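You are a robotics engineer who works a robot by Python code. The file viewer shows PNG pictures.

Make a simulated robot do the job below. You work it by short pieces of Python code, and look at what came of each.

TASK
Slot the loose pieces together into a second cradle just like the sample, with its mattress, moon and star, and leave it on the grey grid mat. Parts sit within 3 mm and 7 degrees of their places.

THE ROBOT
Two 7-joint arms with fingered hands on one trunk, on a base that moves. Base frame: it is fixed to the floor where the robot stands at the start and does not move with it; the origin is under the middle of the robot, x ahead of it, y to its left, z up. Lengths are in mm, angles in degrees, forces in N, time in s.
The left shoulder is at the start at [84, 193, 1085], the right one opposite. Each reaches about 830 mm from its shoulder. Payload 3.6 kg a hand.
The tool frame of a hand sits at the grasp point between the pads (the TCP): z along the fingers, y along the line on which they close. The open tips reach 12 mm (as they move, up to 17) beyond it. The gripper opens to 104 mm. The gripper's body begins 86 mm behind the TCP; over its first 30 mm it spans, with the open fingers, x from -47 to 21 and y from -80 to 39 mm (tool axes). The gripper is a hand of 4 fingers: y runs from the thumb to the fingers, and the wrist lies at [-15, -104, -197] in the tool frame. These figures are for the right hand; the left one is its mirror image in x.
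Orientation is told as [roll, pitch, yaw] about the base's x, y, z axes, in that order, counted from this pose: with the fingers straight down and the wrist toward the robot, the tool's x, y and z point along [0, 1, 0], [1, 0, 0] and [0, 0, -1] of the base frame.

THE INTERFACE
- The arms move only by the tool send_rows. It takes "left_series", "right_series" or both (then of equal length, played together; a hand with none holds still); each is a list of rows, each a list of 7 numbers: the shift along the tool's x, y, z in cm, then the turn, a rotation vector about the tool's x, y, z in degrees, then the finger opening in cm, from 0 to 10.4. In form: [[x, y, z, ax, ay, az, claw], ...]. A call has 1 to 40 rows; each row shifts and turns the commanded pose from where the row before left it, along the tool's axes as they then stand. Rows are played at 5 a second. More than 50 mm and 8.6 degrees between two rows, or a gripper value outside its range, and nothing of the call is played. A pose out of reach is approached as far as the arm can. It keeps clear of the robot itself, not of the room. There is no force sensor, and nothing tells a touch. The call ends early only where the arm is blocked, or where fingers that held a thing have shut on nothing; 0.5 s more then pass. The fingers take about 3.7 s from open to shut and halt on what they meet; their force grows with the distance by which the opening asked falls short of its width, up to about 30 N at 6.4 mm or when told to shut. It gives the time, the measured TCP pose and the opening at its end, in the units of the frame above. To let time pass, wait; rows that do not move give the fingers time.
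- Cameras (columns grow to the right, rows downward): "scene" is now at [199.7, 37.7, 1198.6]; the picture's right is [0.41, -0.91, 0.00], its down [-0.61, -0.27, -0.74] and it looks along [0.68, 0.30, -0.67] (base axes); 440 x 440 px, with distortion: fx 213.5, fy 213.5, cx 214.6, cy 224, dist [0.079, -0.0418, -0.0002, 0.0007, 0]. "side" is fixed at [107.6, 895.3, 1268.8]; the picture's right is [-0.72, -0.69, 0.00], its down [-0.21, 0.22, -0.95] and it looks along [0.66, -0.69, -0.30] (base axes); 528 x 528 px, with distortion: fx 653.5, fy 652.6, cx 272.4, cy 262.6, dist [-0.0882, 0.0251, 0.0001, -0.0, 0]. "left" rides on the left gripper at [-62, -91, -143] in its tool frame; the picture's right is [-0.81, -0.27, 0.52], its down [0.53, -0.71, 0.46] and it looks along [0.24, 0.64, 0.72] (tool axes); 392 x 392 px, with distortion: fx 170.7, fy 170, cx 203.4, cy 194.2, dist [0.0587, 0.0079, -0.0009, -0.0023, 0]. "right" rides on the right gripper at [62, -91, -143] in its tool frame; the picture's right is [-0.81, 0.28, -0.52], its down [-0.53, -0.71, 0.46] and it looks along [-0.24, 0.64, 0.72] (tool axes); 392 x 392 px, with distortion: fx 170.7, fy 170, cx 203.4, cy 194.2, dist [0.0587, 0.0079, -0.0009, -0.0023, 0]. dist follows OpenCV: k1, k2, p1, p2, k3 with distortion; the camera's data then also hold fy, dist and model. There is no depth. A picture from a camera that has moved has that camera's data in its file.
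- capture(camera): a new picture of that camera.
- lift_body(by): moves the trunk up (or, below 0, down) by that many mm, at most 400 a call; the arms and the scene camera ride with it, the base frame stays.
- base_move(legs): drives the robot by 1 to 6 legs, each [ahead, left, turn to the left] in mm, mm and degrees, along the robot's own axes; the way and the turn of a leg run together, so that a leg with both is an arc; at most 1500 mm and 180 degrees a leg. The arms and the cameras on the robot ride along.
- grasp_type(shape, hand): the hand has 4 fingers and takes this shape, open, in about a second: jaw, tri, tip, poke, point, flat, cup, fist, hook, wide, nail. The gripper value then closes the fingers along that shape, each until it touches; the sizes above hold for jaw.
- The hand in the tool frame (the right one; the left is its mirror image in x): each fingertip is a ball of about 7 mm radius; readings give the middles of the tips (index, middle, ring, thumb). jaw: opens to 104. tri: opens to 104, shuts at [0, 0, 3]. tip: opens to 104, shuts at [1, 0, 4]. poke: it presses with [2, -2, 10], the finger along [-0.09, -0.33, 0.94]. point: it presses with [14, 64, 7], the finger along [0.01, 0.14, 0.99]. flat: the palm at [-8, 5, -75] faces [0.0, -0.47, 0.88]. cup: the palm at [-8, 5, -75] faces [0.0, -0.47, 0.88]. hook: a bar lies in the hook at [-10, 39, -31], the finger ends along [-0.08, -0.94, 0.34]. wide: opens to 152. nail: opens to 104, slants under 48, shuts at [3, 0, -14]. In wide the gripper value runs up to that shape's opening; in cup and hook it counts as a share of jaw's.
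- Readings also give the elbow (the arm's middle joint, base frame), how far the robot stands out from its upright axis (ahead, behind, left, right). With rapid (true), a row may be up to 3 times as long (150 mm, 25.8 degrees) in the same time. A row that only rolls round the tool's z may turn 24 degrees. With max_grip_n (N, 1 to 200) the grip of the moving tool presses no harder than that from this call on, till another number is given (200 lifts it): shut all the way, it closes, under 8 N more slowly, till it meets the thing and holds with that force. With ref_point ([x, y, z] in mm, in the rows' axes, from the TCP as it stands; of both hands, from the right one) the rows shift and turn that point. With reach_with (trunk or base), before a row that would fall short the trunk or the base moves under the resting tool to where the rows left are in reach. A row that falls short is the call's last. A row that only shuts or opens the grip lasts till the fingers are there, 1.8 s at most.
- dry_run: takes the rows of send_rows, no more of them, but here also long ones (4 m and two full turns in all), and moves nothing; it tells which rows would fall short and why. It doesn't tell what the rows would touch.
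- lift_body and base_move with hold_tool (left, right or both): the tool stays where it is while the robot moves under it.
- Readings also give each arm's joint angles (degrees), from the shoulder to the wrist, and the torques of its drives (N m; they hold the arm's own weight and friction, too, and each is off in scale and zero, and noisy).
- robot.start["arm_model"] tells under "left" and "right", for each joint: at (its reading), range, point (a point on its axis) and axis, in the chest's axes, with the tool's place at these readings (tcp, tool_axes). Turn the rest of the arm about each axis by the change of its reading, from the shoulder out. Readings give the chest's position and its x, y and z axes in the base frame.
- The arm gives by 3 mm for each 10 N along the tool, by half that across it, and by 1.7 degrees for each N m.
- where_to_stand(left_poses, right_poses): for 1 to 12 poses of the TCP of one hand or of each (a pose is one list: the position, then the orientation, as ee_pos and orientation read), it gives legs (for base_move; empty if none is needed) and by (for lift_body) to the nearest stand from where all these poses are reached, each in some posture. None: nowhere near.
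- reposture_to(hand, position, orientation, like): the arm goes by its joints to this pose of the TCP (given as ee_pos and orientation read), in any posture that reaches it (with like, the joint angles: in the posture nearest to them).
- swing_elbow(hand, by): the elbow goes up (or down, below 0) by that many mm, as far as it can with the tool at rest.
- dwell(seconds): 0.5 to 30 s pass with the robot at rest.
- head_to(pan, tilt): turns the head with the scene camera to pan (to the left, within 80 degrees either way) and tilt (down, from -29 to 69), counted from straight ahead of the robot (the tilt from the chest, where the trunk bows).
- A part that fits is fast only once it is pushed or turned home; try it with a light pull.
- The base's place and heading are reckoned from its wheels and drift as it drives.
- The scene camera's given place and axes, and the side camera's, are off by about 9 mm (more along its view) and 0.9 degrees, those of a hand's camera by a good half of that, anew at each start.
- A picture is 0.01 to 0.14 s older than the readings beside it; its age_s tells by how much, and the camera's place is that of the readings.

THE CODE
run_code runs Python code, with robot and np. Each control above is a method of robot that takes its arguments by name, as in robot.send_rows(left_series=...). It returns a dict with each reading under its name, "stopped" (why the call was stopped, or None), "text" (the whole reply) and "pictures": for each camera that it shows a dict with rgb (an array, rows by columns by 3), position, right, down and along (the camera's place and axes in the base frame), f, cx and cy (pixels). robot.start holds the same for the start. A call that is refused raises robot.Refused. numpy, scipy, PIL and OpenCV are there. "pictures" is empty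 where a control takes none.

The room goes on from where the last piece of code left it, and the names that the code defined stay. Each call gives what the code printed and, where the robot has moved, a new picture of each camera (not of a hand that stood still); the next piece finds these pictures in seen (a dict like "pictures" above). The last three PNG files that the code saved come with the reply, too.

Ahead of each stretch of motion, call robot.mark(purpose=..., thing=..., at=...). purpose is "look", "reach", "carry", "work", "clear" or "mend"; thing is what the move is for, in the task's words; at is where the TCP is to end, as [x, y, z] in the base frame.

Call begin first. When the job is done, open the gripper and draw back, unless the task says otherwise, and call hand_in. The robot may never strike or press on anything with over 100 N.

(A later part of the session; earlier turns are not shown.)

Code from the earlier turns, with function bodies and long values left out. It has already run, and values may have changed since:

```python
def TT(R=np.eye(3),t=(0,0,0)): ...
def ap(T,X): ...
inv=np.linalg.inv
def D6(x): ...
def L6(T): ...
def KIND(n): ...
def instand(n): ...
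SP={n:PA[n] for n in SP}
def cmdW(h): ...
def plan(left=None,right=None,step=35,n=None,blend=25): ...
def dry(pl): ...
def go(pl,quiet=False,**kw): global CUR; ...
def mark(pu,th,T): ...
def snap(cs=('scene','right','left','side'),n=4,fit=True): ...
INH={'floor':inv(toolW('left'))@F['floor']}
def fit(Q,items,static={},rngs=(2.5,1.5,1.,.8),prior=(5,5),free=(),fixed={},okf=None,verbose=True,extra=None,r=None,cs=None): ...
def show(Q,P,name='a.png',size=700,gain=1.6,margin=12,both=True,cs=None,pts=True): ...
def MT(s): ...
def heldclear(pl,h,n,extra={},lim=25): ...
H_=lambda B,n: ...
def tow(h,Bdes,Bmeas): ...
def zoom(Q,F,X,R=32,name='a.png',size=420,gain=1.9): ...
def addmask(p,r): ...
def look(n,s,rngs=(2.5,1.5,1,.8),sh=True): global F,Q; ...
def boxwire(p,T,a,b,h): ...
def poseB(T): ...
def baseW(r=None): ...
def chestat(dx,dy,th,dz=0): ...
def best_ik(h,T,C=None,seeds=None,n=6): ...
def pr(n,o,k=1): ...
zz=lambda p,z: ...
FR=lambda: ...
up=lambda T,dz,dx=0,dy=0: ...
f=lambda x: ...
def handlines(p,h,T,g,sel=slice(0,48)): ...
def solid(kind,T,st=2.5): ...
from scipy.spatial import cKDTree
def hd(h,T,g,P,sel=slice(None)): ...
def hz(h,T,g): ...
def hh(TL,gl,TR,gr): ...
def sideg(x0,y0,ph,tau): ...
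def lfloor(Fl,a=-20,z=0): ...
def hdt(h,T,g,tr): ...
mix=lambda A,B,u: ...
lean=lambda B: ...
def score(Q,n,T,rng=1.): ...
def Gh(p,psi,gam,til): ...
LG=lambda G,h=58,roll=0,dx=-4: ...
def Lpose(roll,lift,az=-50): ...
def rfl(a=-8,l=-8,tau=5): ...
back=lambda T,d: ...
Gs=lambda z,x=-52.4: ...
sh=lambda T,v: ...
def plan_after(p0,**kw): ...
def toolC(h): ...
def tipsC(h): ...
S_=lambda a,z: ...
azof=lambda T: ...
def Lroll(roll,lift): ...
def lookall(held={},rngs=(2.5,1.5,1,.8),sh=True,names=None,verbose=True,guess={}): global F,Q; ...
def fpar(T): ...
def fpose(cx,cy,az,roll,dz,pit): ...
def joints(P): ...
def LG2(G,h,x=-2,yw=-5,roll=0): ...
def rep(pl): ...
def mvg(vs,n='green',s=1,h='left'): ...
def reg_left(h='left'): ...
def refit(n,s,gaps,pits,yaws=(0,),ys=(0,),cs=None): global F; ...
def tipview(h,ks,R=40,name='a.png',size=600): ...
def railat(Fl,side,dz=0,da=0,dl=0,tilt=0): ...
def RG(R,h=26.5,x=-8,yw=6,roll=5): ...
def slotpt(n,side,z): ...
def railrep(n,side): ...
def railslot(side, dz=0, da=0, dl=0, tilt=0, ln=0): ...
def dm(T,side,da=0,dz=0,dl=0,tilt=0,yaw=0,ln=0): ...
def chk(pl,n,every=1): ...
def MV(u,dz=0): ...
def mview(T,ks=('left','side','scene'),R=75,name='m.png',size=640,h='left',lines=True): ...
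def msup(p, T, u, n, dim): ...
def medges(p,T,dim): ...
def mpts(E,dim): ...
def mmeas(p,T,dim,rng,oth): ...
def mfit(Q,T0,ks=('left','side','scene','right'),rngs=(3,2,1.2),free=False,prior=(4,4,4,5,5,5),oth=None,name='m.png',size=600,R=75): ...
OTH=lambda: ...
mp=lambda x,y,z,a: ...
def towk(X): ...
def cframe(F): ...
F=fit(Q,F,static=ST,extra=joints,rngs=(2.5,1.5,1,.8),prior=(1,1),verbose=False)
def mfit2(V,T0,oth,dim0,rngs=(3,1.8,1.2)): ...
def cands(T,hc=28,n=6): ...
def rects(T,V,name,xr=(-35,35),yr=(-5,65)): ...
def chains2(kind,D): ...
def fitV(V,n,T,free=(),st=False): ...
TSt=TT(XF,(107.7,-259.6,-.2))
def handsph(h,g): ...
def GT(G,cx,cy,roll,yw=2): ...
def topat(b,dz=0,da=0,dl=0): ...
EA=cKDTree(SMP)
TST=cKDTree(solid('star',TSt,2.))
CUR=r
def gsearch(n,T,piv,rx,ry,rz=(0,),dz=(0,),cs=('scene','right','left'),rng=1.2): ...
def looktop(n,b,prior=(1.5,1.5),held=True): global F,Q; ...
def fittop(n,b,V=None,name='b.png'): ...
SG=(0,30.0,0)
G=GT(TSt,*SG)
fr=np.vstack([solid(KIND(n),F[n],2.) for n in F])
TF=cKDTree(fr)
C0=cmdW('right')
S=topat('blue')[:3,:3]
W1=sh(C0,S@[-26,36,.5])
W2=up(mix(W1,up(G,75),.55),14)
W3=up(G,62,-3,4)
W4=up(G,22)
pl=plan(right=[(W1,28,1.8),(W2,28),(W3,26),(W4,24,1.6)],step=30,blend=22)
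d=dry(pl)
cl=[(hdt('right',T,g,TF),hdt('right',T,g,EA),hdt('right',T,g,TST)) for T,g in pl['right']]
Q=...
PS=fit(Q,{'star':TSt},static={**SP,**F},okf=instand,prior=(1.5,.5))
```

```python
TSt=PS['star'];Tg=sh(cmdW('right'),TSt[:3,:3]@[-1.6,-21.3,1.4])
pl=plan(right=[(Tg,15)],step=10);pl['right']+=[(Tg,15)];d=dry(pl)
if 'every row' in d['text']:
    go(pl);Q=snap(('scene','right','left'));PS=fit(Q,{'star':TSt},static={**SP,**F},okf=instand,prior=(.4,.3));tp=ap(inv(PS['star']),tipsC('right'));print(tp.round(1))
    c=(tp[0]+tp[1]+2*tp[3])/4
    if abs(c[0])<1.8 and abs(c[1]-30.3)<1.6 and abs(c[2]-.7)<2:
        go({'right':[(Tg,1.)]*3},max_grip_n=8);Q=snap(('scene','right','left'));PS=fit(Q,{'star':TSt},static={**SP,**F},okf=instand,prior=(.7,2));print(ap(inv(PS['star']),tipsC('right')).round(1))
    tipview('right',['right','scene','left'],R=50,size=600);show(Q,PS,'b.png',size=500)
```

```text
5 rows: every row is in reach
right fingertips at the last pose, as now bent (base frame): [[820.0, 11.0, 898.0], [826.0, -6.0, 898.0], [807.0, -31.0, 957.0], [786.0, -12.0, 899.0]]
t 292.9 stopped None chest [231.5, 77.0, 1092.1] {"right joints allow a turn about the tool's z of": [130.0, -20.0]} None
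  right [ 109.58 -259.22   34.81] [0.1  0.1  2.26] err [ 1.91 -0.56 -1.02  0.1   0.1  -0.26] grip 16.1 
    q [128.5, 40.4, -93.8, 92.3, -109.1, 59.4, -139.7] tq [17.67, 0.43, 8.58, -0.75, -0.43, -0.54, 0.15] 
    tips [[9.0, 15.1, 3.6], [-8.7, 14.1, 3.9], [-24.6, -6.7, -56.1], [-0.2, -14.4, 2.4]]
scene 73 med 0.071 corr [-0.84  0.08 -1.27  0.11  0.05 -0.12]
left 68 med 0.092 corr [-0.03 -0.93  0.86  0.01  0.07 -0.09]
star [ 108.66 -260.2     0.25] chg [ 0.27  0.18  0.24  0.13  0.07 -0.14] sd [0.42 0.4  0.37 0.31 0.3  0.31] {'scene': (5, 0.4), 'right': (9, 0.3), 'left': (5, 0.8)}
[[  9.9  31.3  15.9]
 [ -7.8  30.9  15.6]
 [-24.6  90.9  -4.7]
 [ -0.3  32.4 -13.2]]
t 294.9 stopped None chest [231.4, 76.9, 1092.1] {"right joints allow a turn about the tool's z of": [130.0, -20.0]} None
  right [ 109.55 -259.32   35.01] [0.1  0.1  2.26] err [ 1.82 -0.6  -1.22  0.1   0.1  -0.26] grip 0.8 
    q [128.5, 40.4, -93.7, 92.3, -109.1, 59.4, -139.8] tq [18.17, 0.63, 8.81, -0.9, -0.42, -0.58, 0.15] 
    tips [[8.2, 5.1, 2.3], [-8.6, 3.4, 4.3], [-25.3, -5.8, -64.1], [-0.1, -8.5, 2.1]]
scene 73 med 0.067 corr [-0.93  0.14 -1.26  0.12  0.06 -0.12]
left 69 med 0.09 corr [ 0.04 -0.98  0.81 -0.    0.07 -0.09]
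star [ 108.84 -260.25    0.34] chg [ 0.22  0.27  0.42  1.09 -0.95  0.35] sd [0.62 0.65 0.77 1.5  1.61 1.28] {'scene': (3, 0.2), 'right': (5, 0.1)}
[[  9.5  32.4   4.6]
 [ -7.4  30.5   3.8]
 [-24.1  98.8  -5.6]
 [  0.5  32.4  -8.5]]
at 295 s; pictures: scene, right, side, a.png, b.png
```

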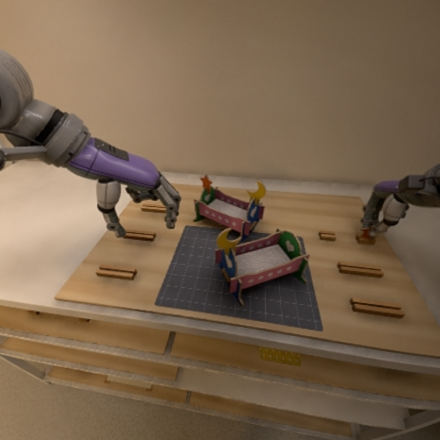

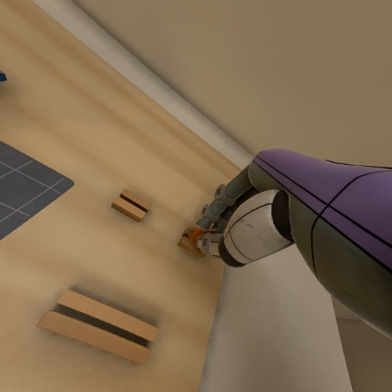

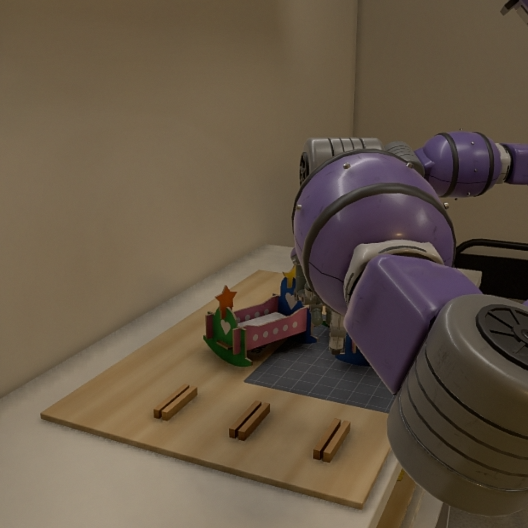

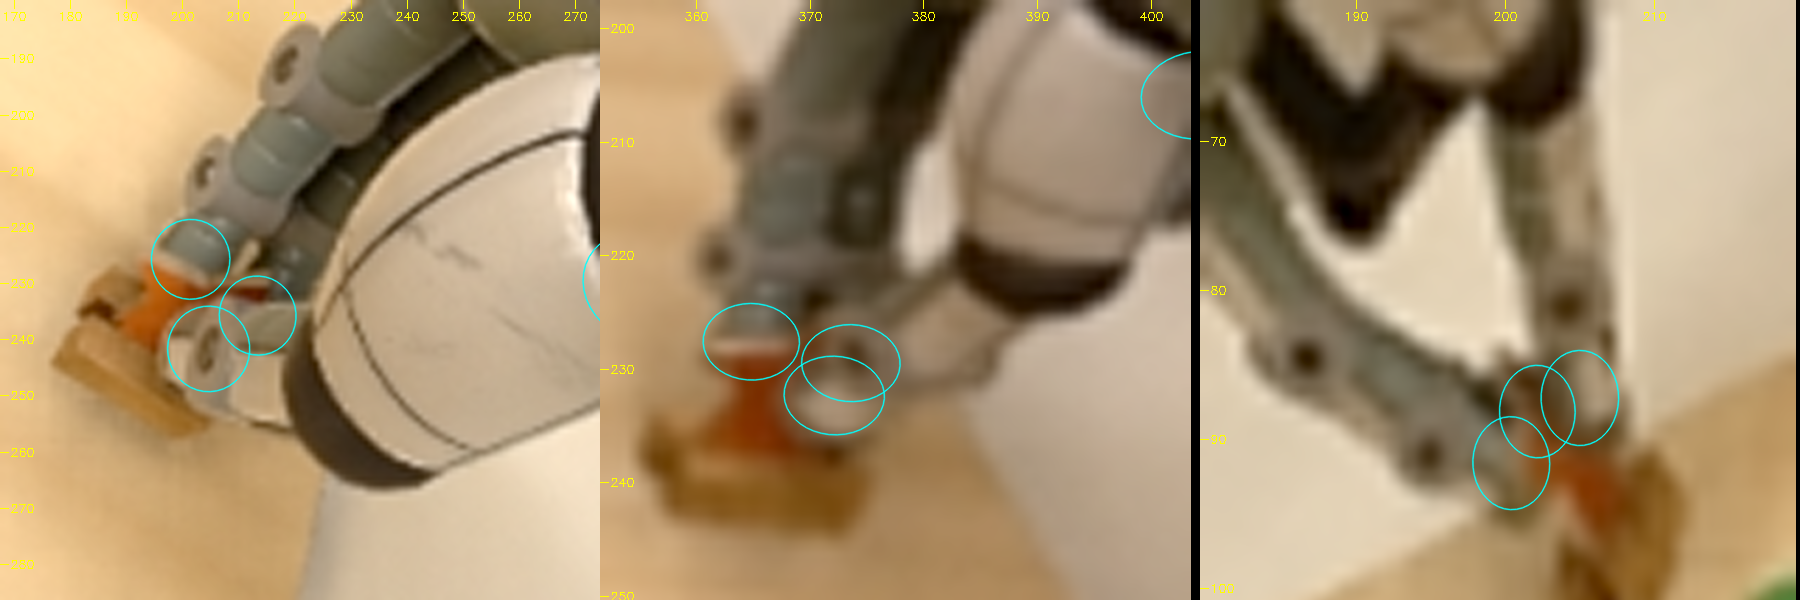

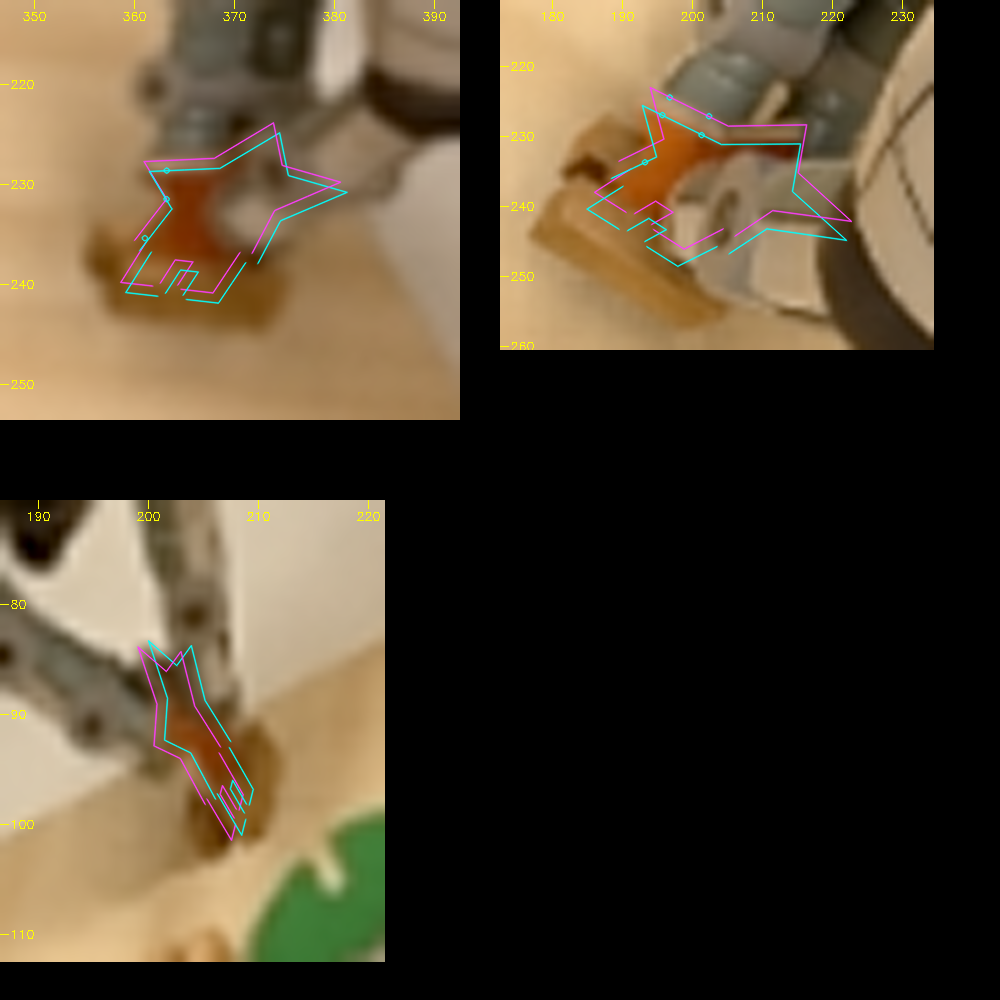

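```python
INH['star']=inv(toolC('right'))@PS['star'];mark('carry','star',GT(topat('green'),*SG))
C0=cmdW('right');pl=plan(right=[(up(C0,22),None)],step=7);d=dry(pl)
if 'every row' in d['text']:
    go(pl);Q=snap(('scene','right','left'));Tm=gsearch('star',toolC('right')@INH['star'],(0,31),range(-9,10,3),range(-9,7,3),(0,),(-1,0,1))
    PS=fit(Q,{'star':Tm},static={**SP,**F},prior=(1.2,2.5),rngs=(2,1.2,.8));print(L6(inv(TSt)@PS['star']).round(1));print(ap(inv(PS['star']),tipsC('right')).round(1));zoom(Q,PS,ap(PS['star'],[(0,24,0)])[0],R=40,size=600)
```

```text
6 rows: every row is in reach
right fingertips at the last pose, as now bent (base frame): [[806.0, 4.0, 921.0], [812.0, -12.0, 920.0], [808.0, -30.0, 988.0], [796.0, -8.0, 922.0]]
t 296.4 stopped None chest [231.5, 77.0, 1092.1] {"right joints allow a turn about the tool's z of": [120.0, -20.0]} None
  right [ 110.41 -258.98   56.51] [0.1  0.2  2.26] err [ 2.12  0.27 -0.72  0.2   0.1  -0.26] grip 0.6 
    q [130.3, 40.1, -92.5, 91.7, -106.9, 61.5, -141.1] tq [18.05, 0.08, 8.72, -1.1, -0.36, -0.51, 0.06] 
    tips [[7.2, 5.2, 3.9], [-8.6, 3.4, 4.3], [-25.5, -4.3, -64.7], [-0.1, -8.5, 2.1]]
scene 75 med 0.076 corr [-0.88  0.21 -1.34  0.12  0.05 -0.12]
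left 69 med 0.092 corr [ 0.13 -0.99  0.79  0.    0.05 -0.08]
[(np.float64(15.9), -1, 0, 3, 0), (np.float64(14.8), -1, 0, 0, 0), (np.float64(14.8), -1, 0, -3, 0), (np.float64(14.7), -1, -3, 0, 0), (np.float64(14.5), -1, -3, 3, 0)]
star [ 109.06 -260.72   21.15] chg [-1.   -0.73  0.25 -0.22 -6.27 -3.  ] sd [0.62 0.77 0.6  1.47 1.59 1.23] {'scene': (7, 0.5), 'right': (7, 0.2), 'left': (8, 0.2)}
[-0.2 21.1  0.6  0.9 -4.2 -2.7]
[[  8.5  32.    5.4]
 [ -7.4  30.9   5.4]
 [-28.2  98.9  -1.2]
 [ -0.3  33.3  -7.4]]
at 296 s; pictures: scene, right, side, a.png
```

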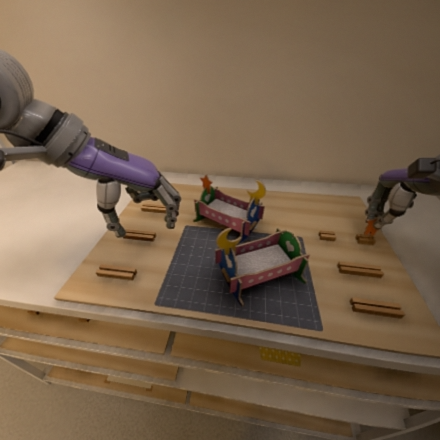

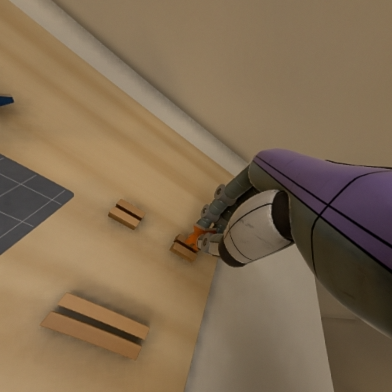

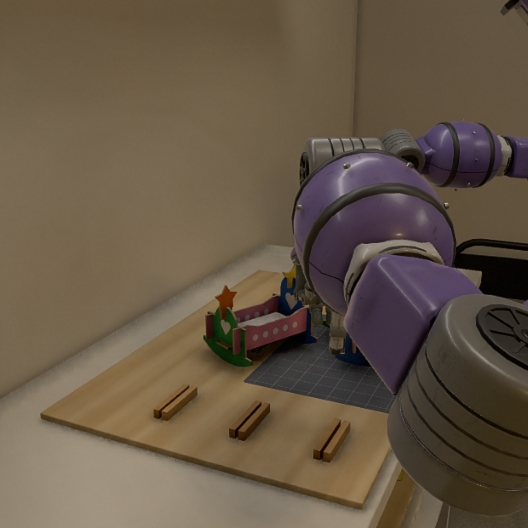

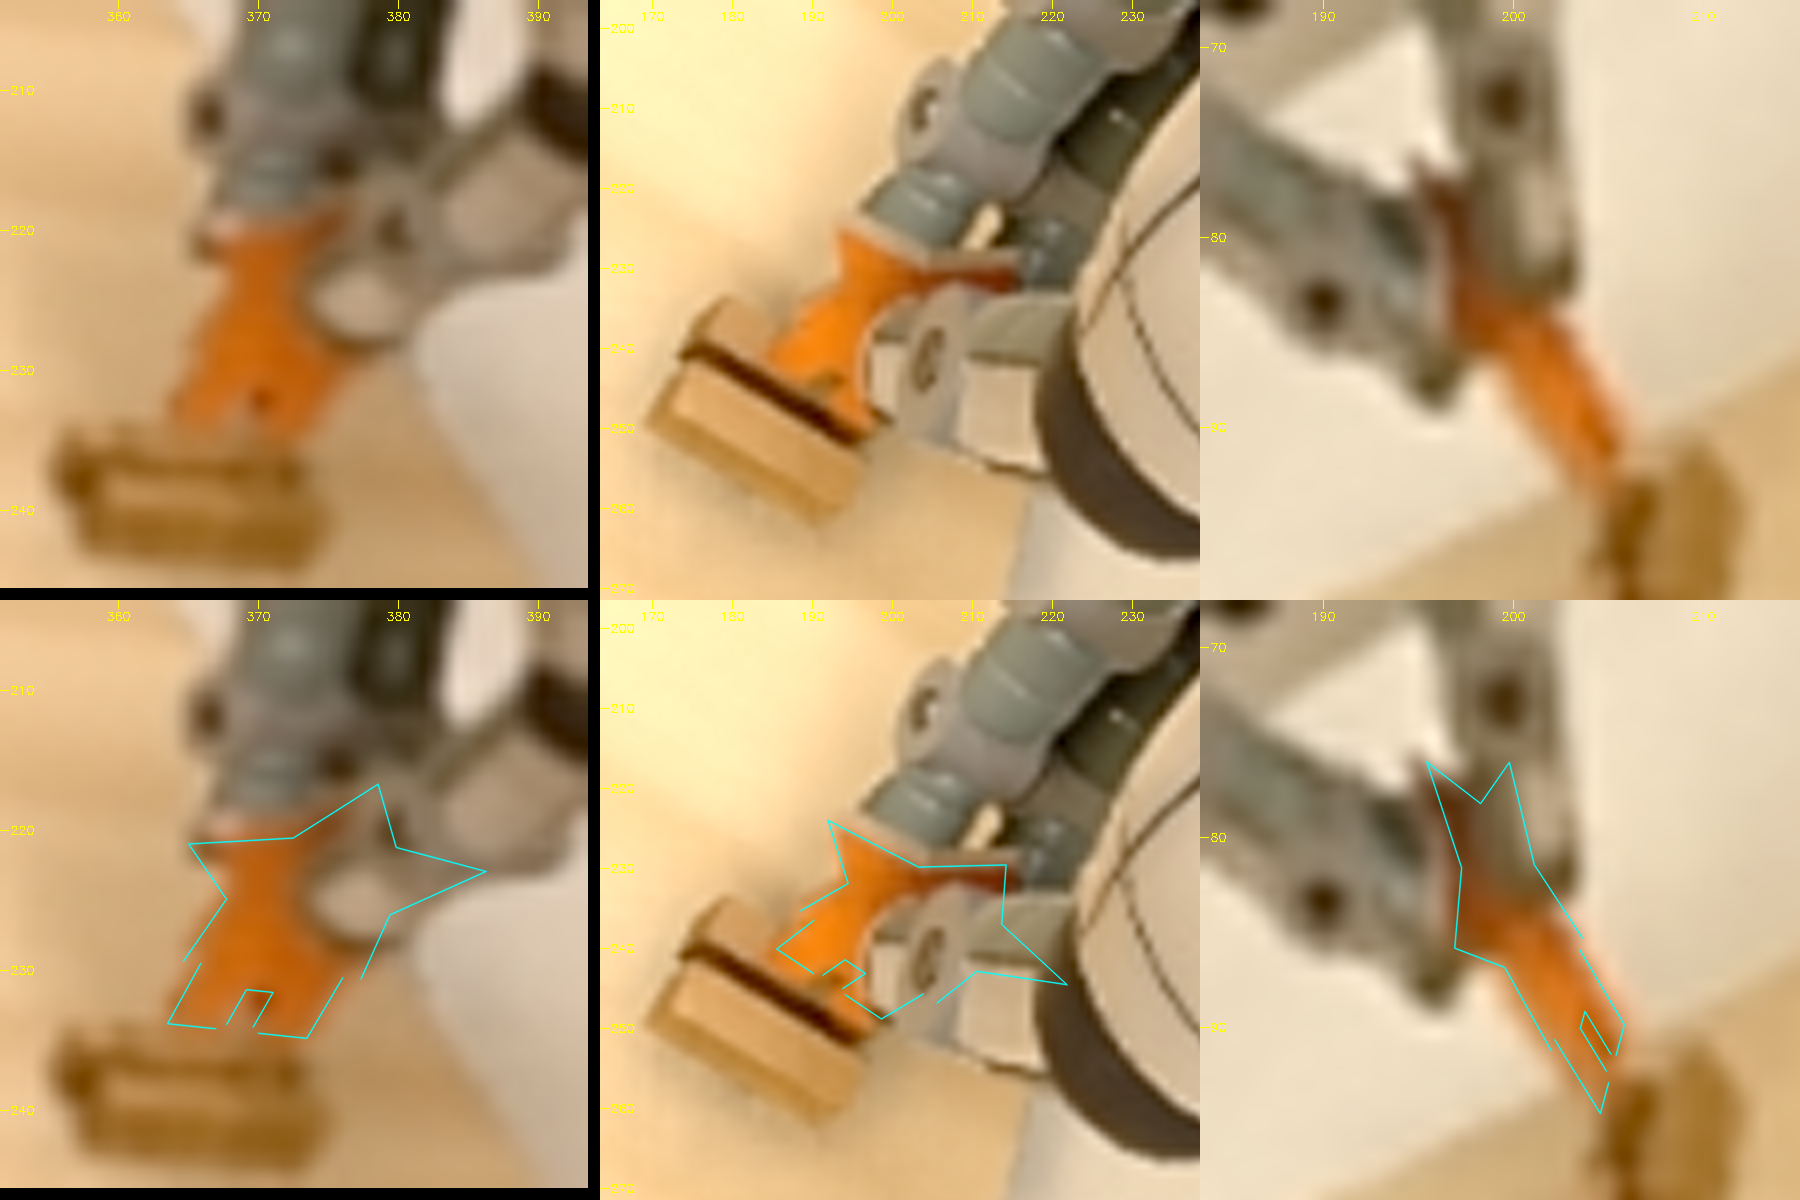

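```python
Pv=TT(t=(0,31,0));INH['star']=inv(toolC('right'))@PS['star']@Pv@D6(np.array([0,0,0,3,0,2.]))@inv(Pv)
C0=cmdW('right');Tp=H_(topat('green',26),'star');T2=up(mix(C0,Tp,.35),30);T3=up(mix(C0,Tp,.88),20)
pl=plan(right=[(T2,None),(T3,None),(Tp,None,1.5)],step=26,blend=22);d=dry(pl)
cl=np.array([(TF.query(solid('star',T@INH['star'],3.))[0].min(),hdt('right',T,2,TF),hdt('right',T,2,EA)) for T,g in pl['right']]).min(0);print(cl)
if 'every row' in d['text'] and cl[0]>7 and cl[1]>15 and cl[2]>20:
    go(pl);Q=snap(('scene','right','left'));Fs={n:F[n] for n in('blue','green','railA','railB','moon')}
    Tm=gsearch('star',toolC('right')@INH['star'],(0,31),range(-6,7,2),range(-6,7,3),(-3,0,3),(-1,0,1))
    PS=fit(Q,{'star':Tm},static={**SP,**Fs},prior=(2,3),rngs=(2,1.2,.8));print(L6(inv(topat('green'))@PS['star']).round(1));print(ap(inv(PS['star']),tipsC('right')).round(1));show(Q,PS,'b.png',size=600);zoom(Q,{'star':PS['star'],'green':F['green']},topat('green',32)[:3,3],R=42,size=600)
```

```text
12 rows: every row is in reach
right fingertips at the last pose, as now bent (base frame): [[655.0, 138.0, 992.0], [669.0, 127.0, 992.0], [675.0, 107.0, 1060.0], [654.0, 121.0, 993.0]]
[11.37 33.7  56.6 ]
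t 299.1 stopped None chest [230.4, 77.7, 1096.2] {"right joints allow a turn about the tool's z of": [340.0, -10.0]} None
  right [ 16.13 -85.94 127.71] [ 0.3  -3.5  36.66] err [ 1.42 -0.25  0.13 -0.01  0.27 -0.16] grip 2.0 
    q [134.8, 35.0, -84.4, 111.1, -94.8, 61.3, -151.5] tq [15.64, 1.11, 8.88, -2.26, -0.21, -0.75, 0.08] 
    tips [[7.6, 6.5, 4.2], [-8.7, 2.9, 4.4], [-25.0, -4.5, -64.5], [-0.1, -8.5, 2.1]]
scene 73 med 0.08 corr [-0.75 -0.04 -1.17  0.08  0.04 -0.07]
right 71 med 0.054 corr [-0.36 -0.21 -0.2  -0.01  0.13 -0.08]
left 67 med 0.094 corr [ 0.03 -0.84  0.86  0.03  0.07 -0.11]
[(np.float64(11.5), 1, 4, -3, 3), (np.float64(11.3), 1, 4, -3, 0), (np.float64(11.3), 1, 4, -6, 0), (np.float64(11.3), 1, 2, -3, 0), (np.float64(11.0), 1, 4, 0, 3)]
star [ 13.66 -86.63  94.38] chg [-0.2   1.78 -0.64  1.2   3.61 -1.84] sd [0.53 0.66 0.57 0.61 1.34 0.68] {'scene': (9, 0.3), 'right': (8, 0.5)}
[ 3.  28.1 -2.   5.1  0.9  1.4]
[[  8.4  30.4   5.8]
 [ -8.2  30.1   3.9]
 [-24.3  97.5 -12.2]
 [ -0.8  30.4  -8.5]]
at 299 s; pictures: scene, right, side, b.png, a.png
```

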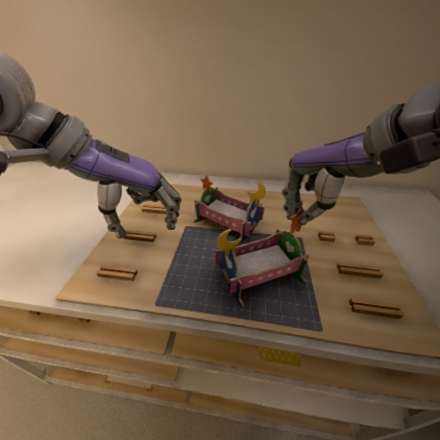

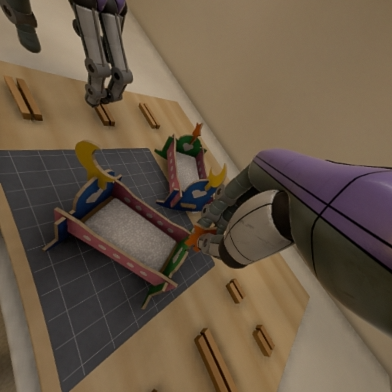

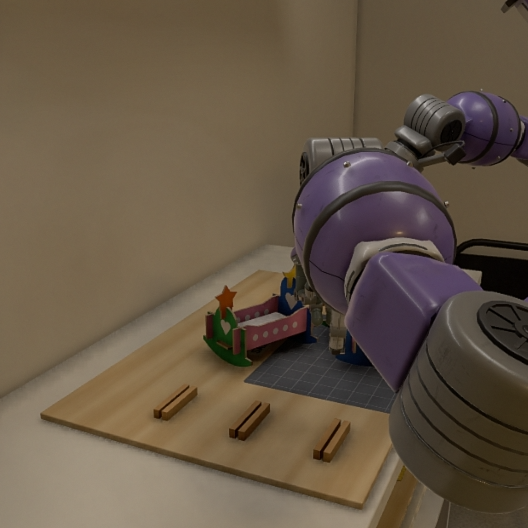

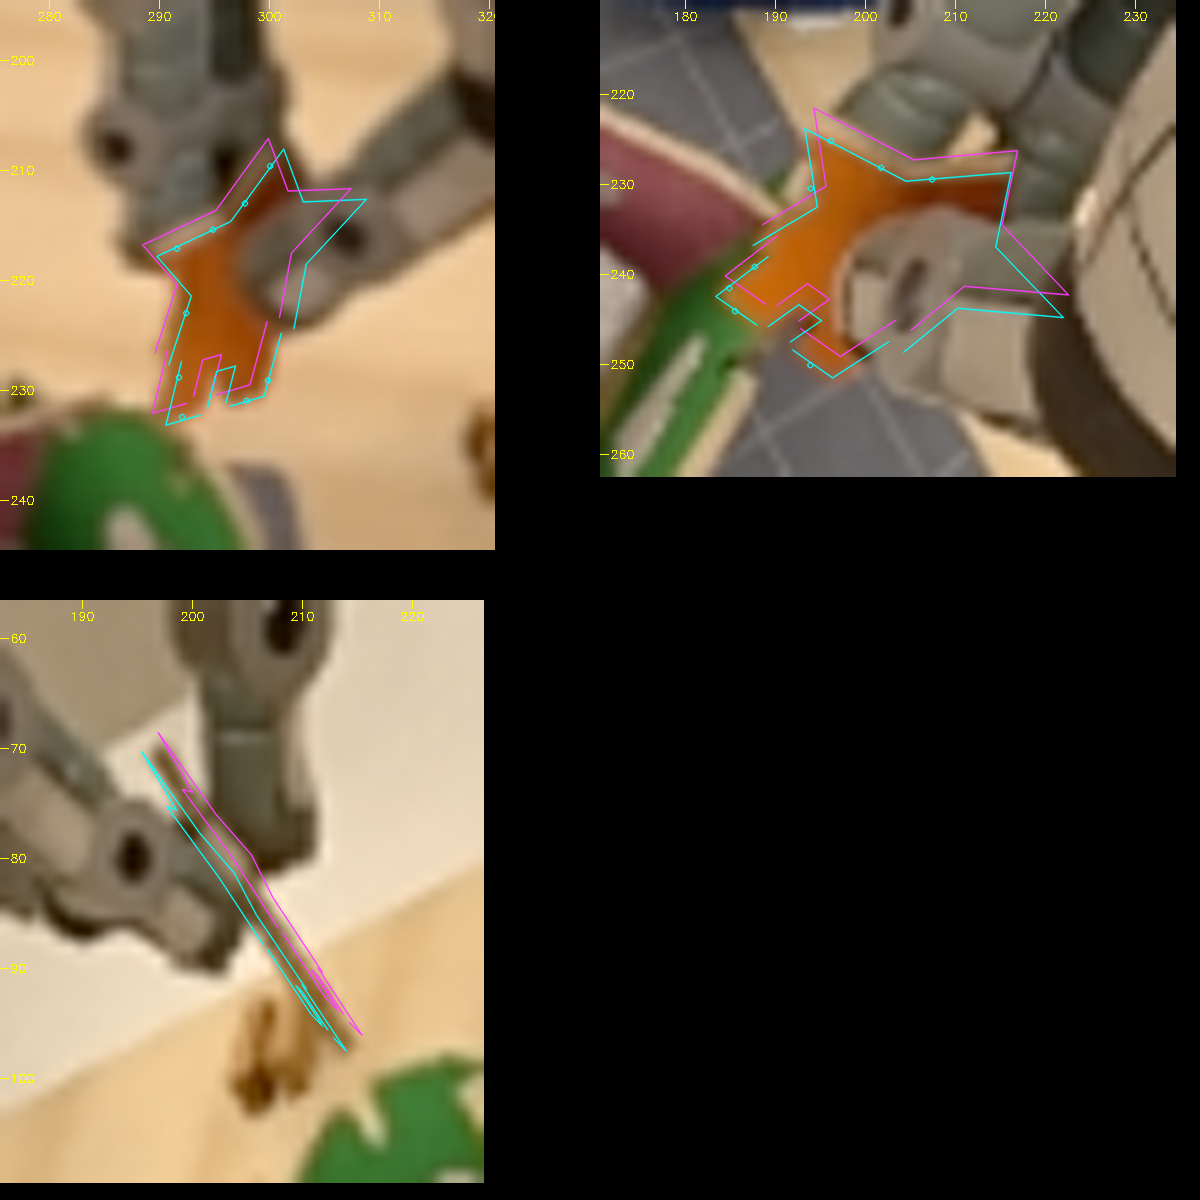

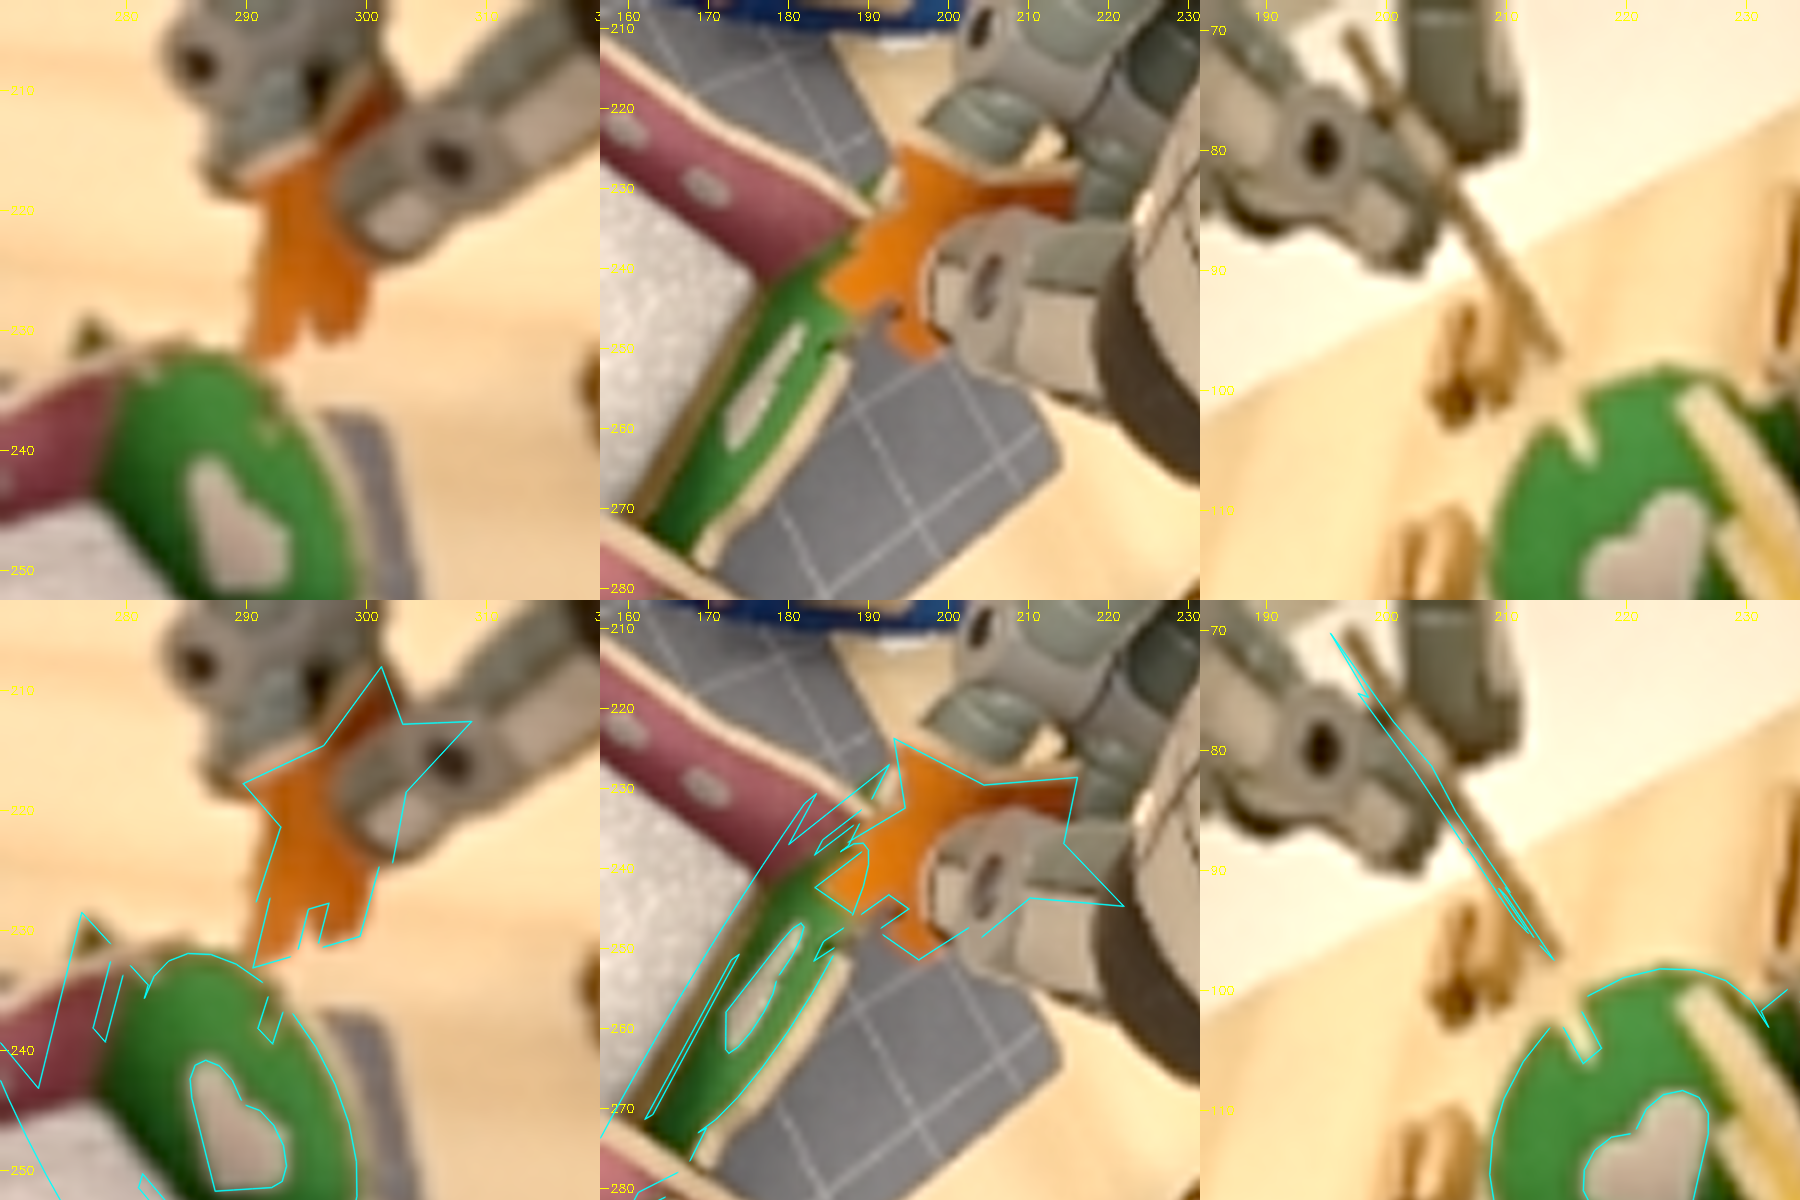

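```python
F['star']=PS['star'];INH['star']=inv(toolC('right'))@F['star']
Tg=tow('right',topat('green',18.2,0.3,-.2)@D6(np.array([0,0,0,.8,.4,.2])),F['star'])
pl=plan(right=[(Tg,None)],step=6);d=dry(pl)
if 'every row' in d['text']: go(pl);looktop('star','green',prior=(2,2))
```

```text
7 rows: every row is in reach
right fingertips at the last pose, as now bent (base frame): [[657.0, 137.0, 983.0], [669.0, 125.0, 983.0], [672.0, 103.0, 1051.0], [655.0, 120.0, 983.0]]
t 300.7 stopped None chest [230.3, 77.1, 1095.0] {"right joints allow a turn about the tool's z of": [340.0, -10.0]} None
  right [ 17.28 -87.51 118.51] [-1.4  -7.5  36.26] err [ 1.38  0.74 -0.33  0.14  0.26 -0.05] grip 2.1 
    q [134.2, 37.8, -86.2, 115.5, -101.1, 56.8, -148.0] tq [15.1, 0.96, 9.14, -1.52, -0.49, -0.8, 0.14] 
    tips [[7.6, 6.5, 4.2], [-8.9, 2.4, 2.4], [-25.0, -4.5, -64.5], [-0.1, -8.5, 2.1]]
scene 74 med 0.074 corr [-0.62  0.09 -1.21  0.1   0.02 -0.08]
right 61 med 0.059 corr [ 0.41 -0.24  0.17 -0.07  0.02 -0.08]
left 66 med 0.085 corr [-0.16 -0.76  0.94  0.03  0.09 -0.1 ]
slip [-1.5  0.4 -0.9 -0.8 -0.2 -1.5]
star rel seat [-1.6 18.8  0.2  0.6  0.1 -1.3] cradle [ 0.1 -0.   0.  -0.1 -0.1  0.1] lean -0.1
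at 301 s; pictures: scene, right, side, a.png
```

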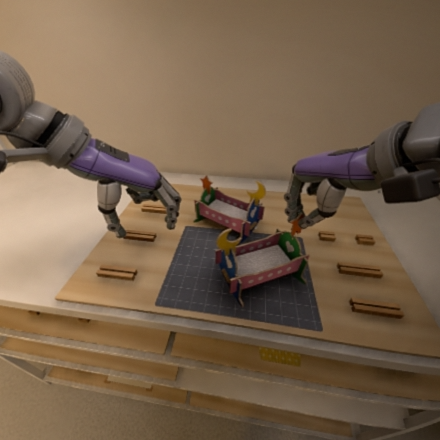

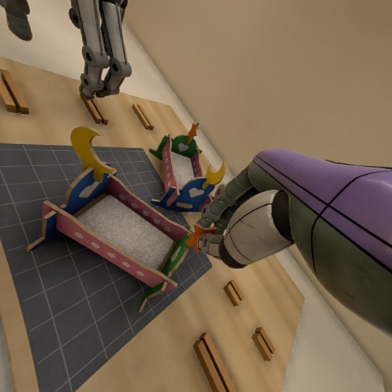

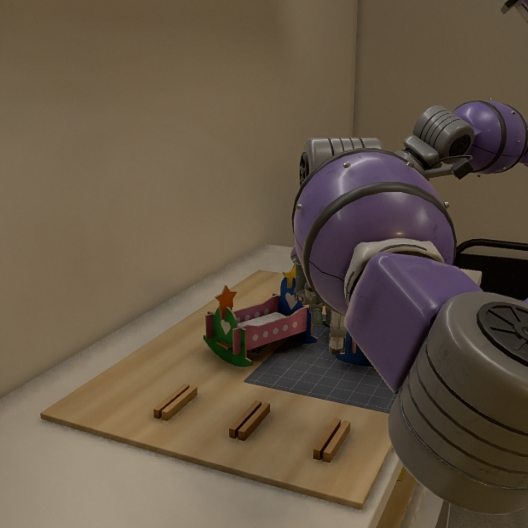

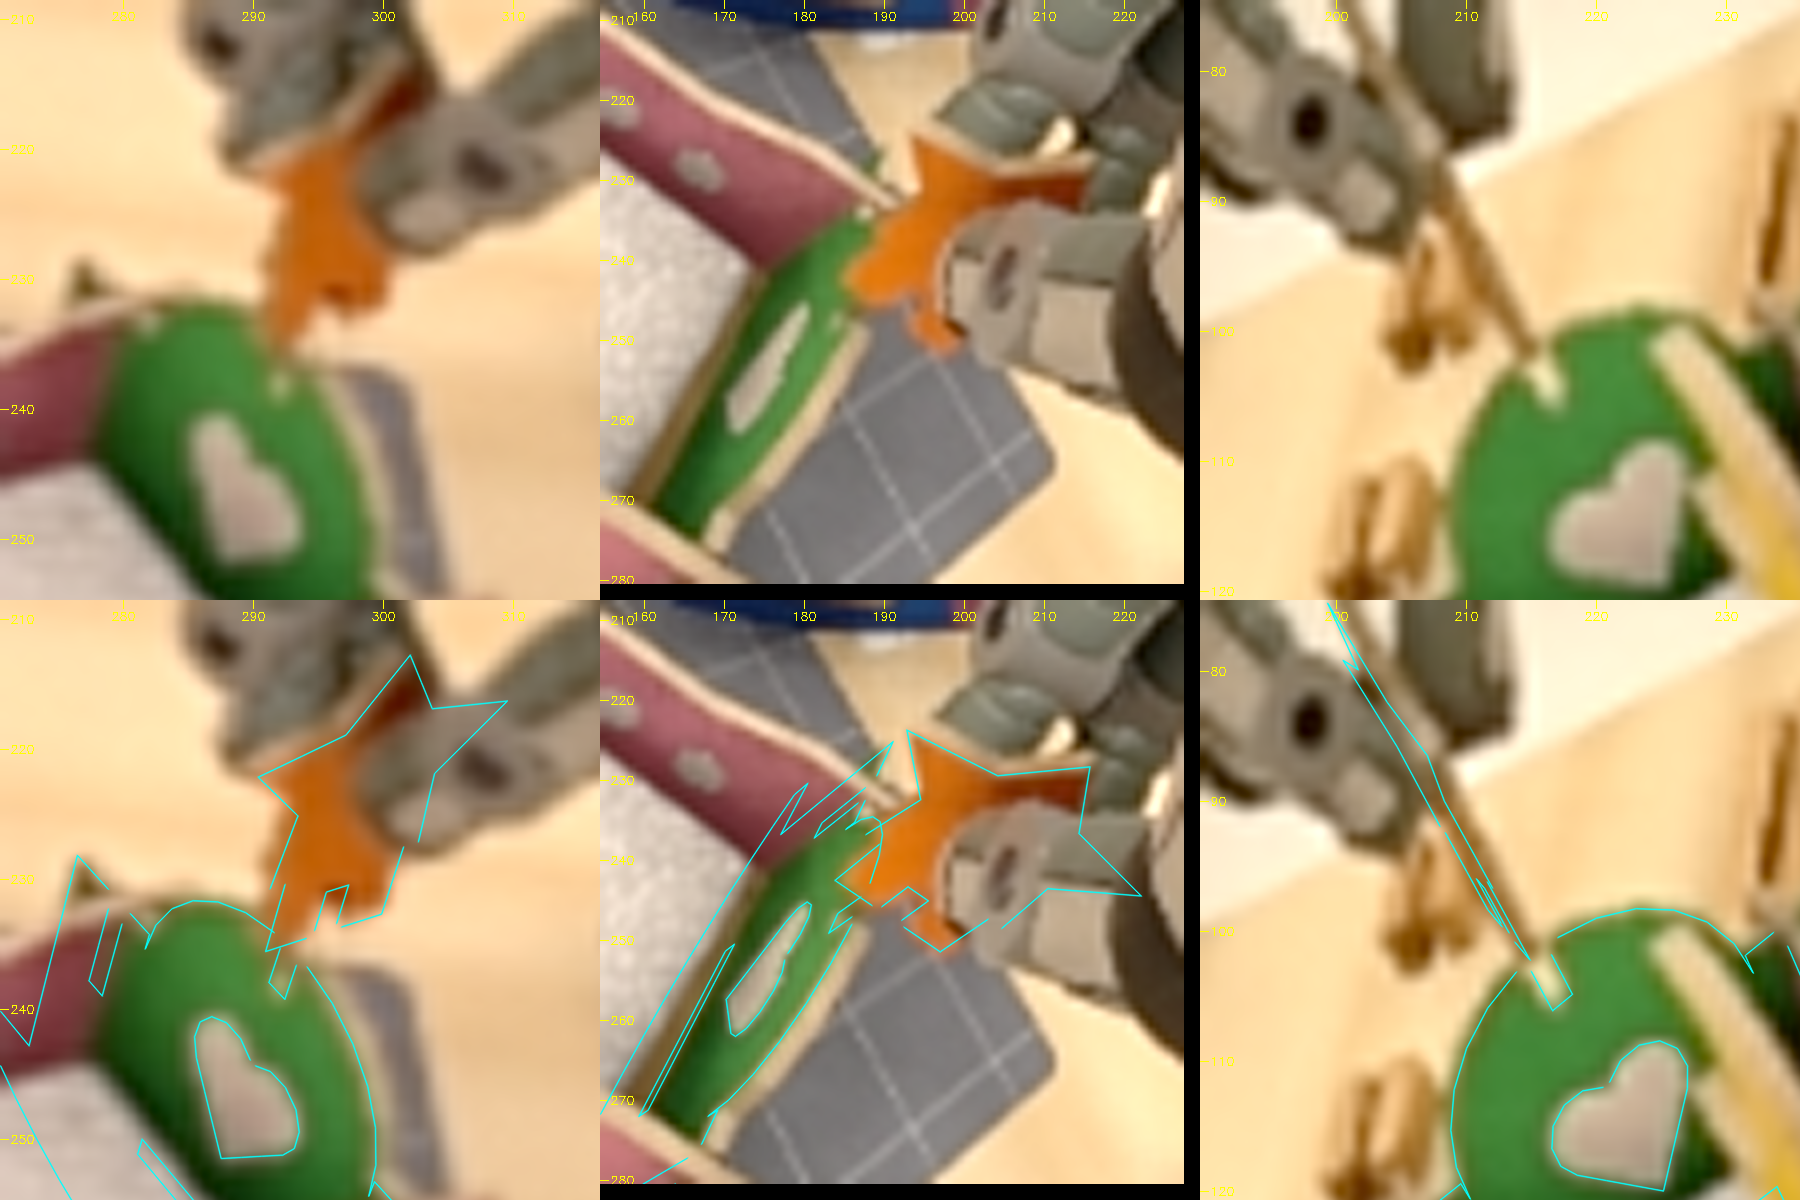

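```python
mark('work','star',H_(topat('green'),'star'))
E_=D6(np.array([0,0,0,.5,.1,-.5]))
A=tow('right',topat('green',16.2,-.2,-.2)@E_,F['star']);B=tow('right',topat('green',10.3,0,-.1)@E_,F['star'])
pl=plan(right=[(A,None),(B,None)],step=3,blend=2);d=dry(pl)
if 'every row' in d['text']: go(pl);looktop('star','green',prior=(2,2))
```

```text
6 rows: every row is in reach
right fingertips at the last pose, as now bent (base frame): [[656.0, 137.0, 974.0], [668.0, 125.0, 975.0], [671.0, 103.0, 1042.0], [654.0, 120.0, 974.0]]
t 302.1 stopped None chest [230.3, 77.1, 1095.0] {"right joints allow a turn about the tool's z of": [340.0, -10.0]} None
  right [ 15.56 -87.86 109.81] [-0.9  -7.9  36.26] err [ 0.96 -0.73 -0.25 -0.11 -0.03 -0.18] grip 2.1 
    q [133.0, 38.2, -86.6, 116.3, -102.6, 55.9, -147.2] tq [15.03, 0.41, 8.71, -1.36, -0.45, -0.73, 0.17] 
    tips [[7.6, 6.5, 4.2], [-8.9, 2.4, 2.4], [-25.0, -4.5, -64.5], [-0.1, -8.5, 2.1]]
scene 76 med 0.079 corr [-0.43 -0.08 -1.22  0.07  0.   -0.08]
right 63 med 0.055 corr [ 1.35 -0.71  1.44 -0.05 -0.02 -0.1 ]
left 65 med 0.096 corr [-0.02 -0.88  0.86  0.02  0.07 -0.1 ]
slip [ 0.9 -1.3  0.4 -0.6 -1.1 -0.4]
star rel seat [-0.3  8.8  0.7 -0.2 -0.9 -1.2] cradle [ 0.1 -0.   0.   0.1 -0.1  0.1] lean -0.1
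at 302 s; pictures: scene, right, side, a.png
```

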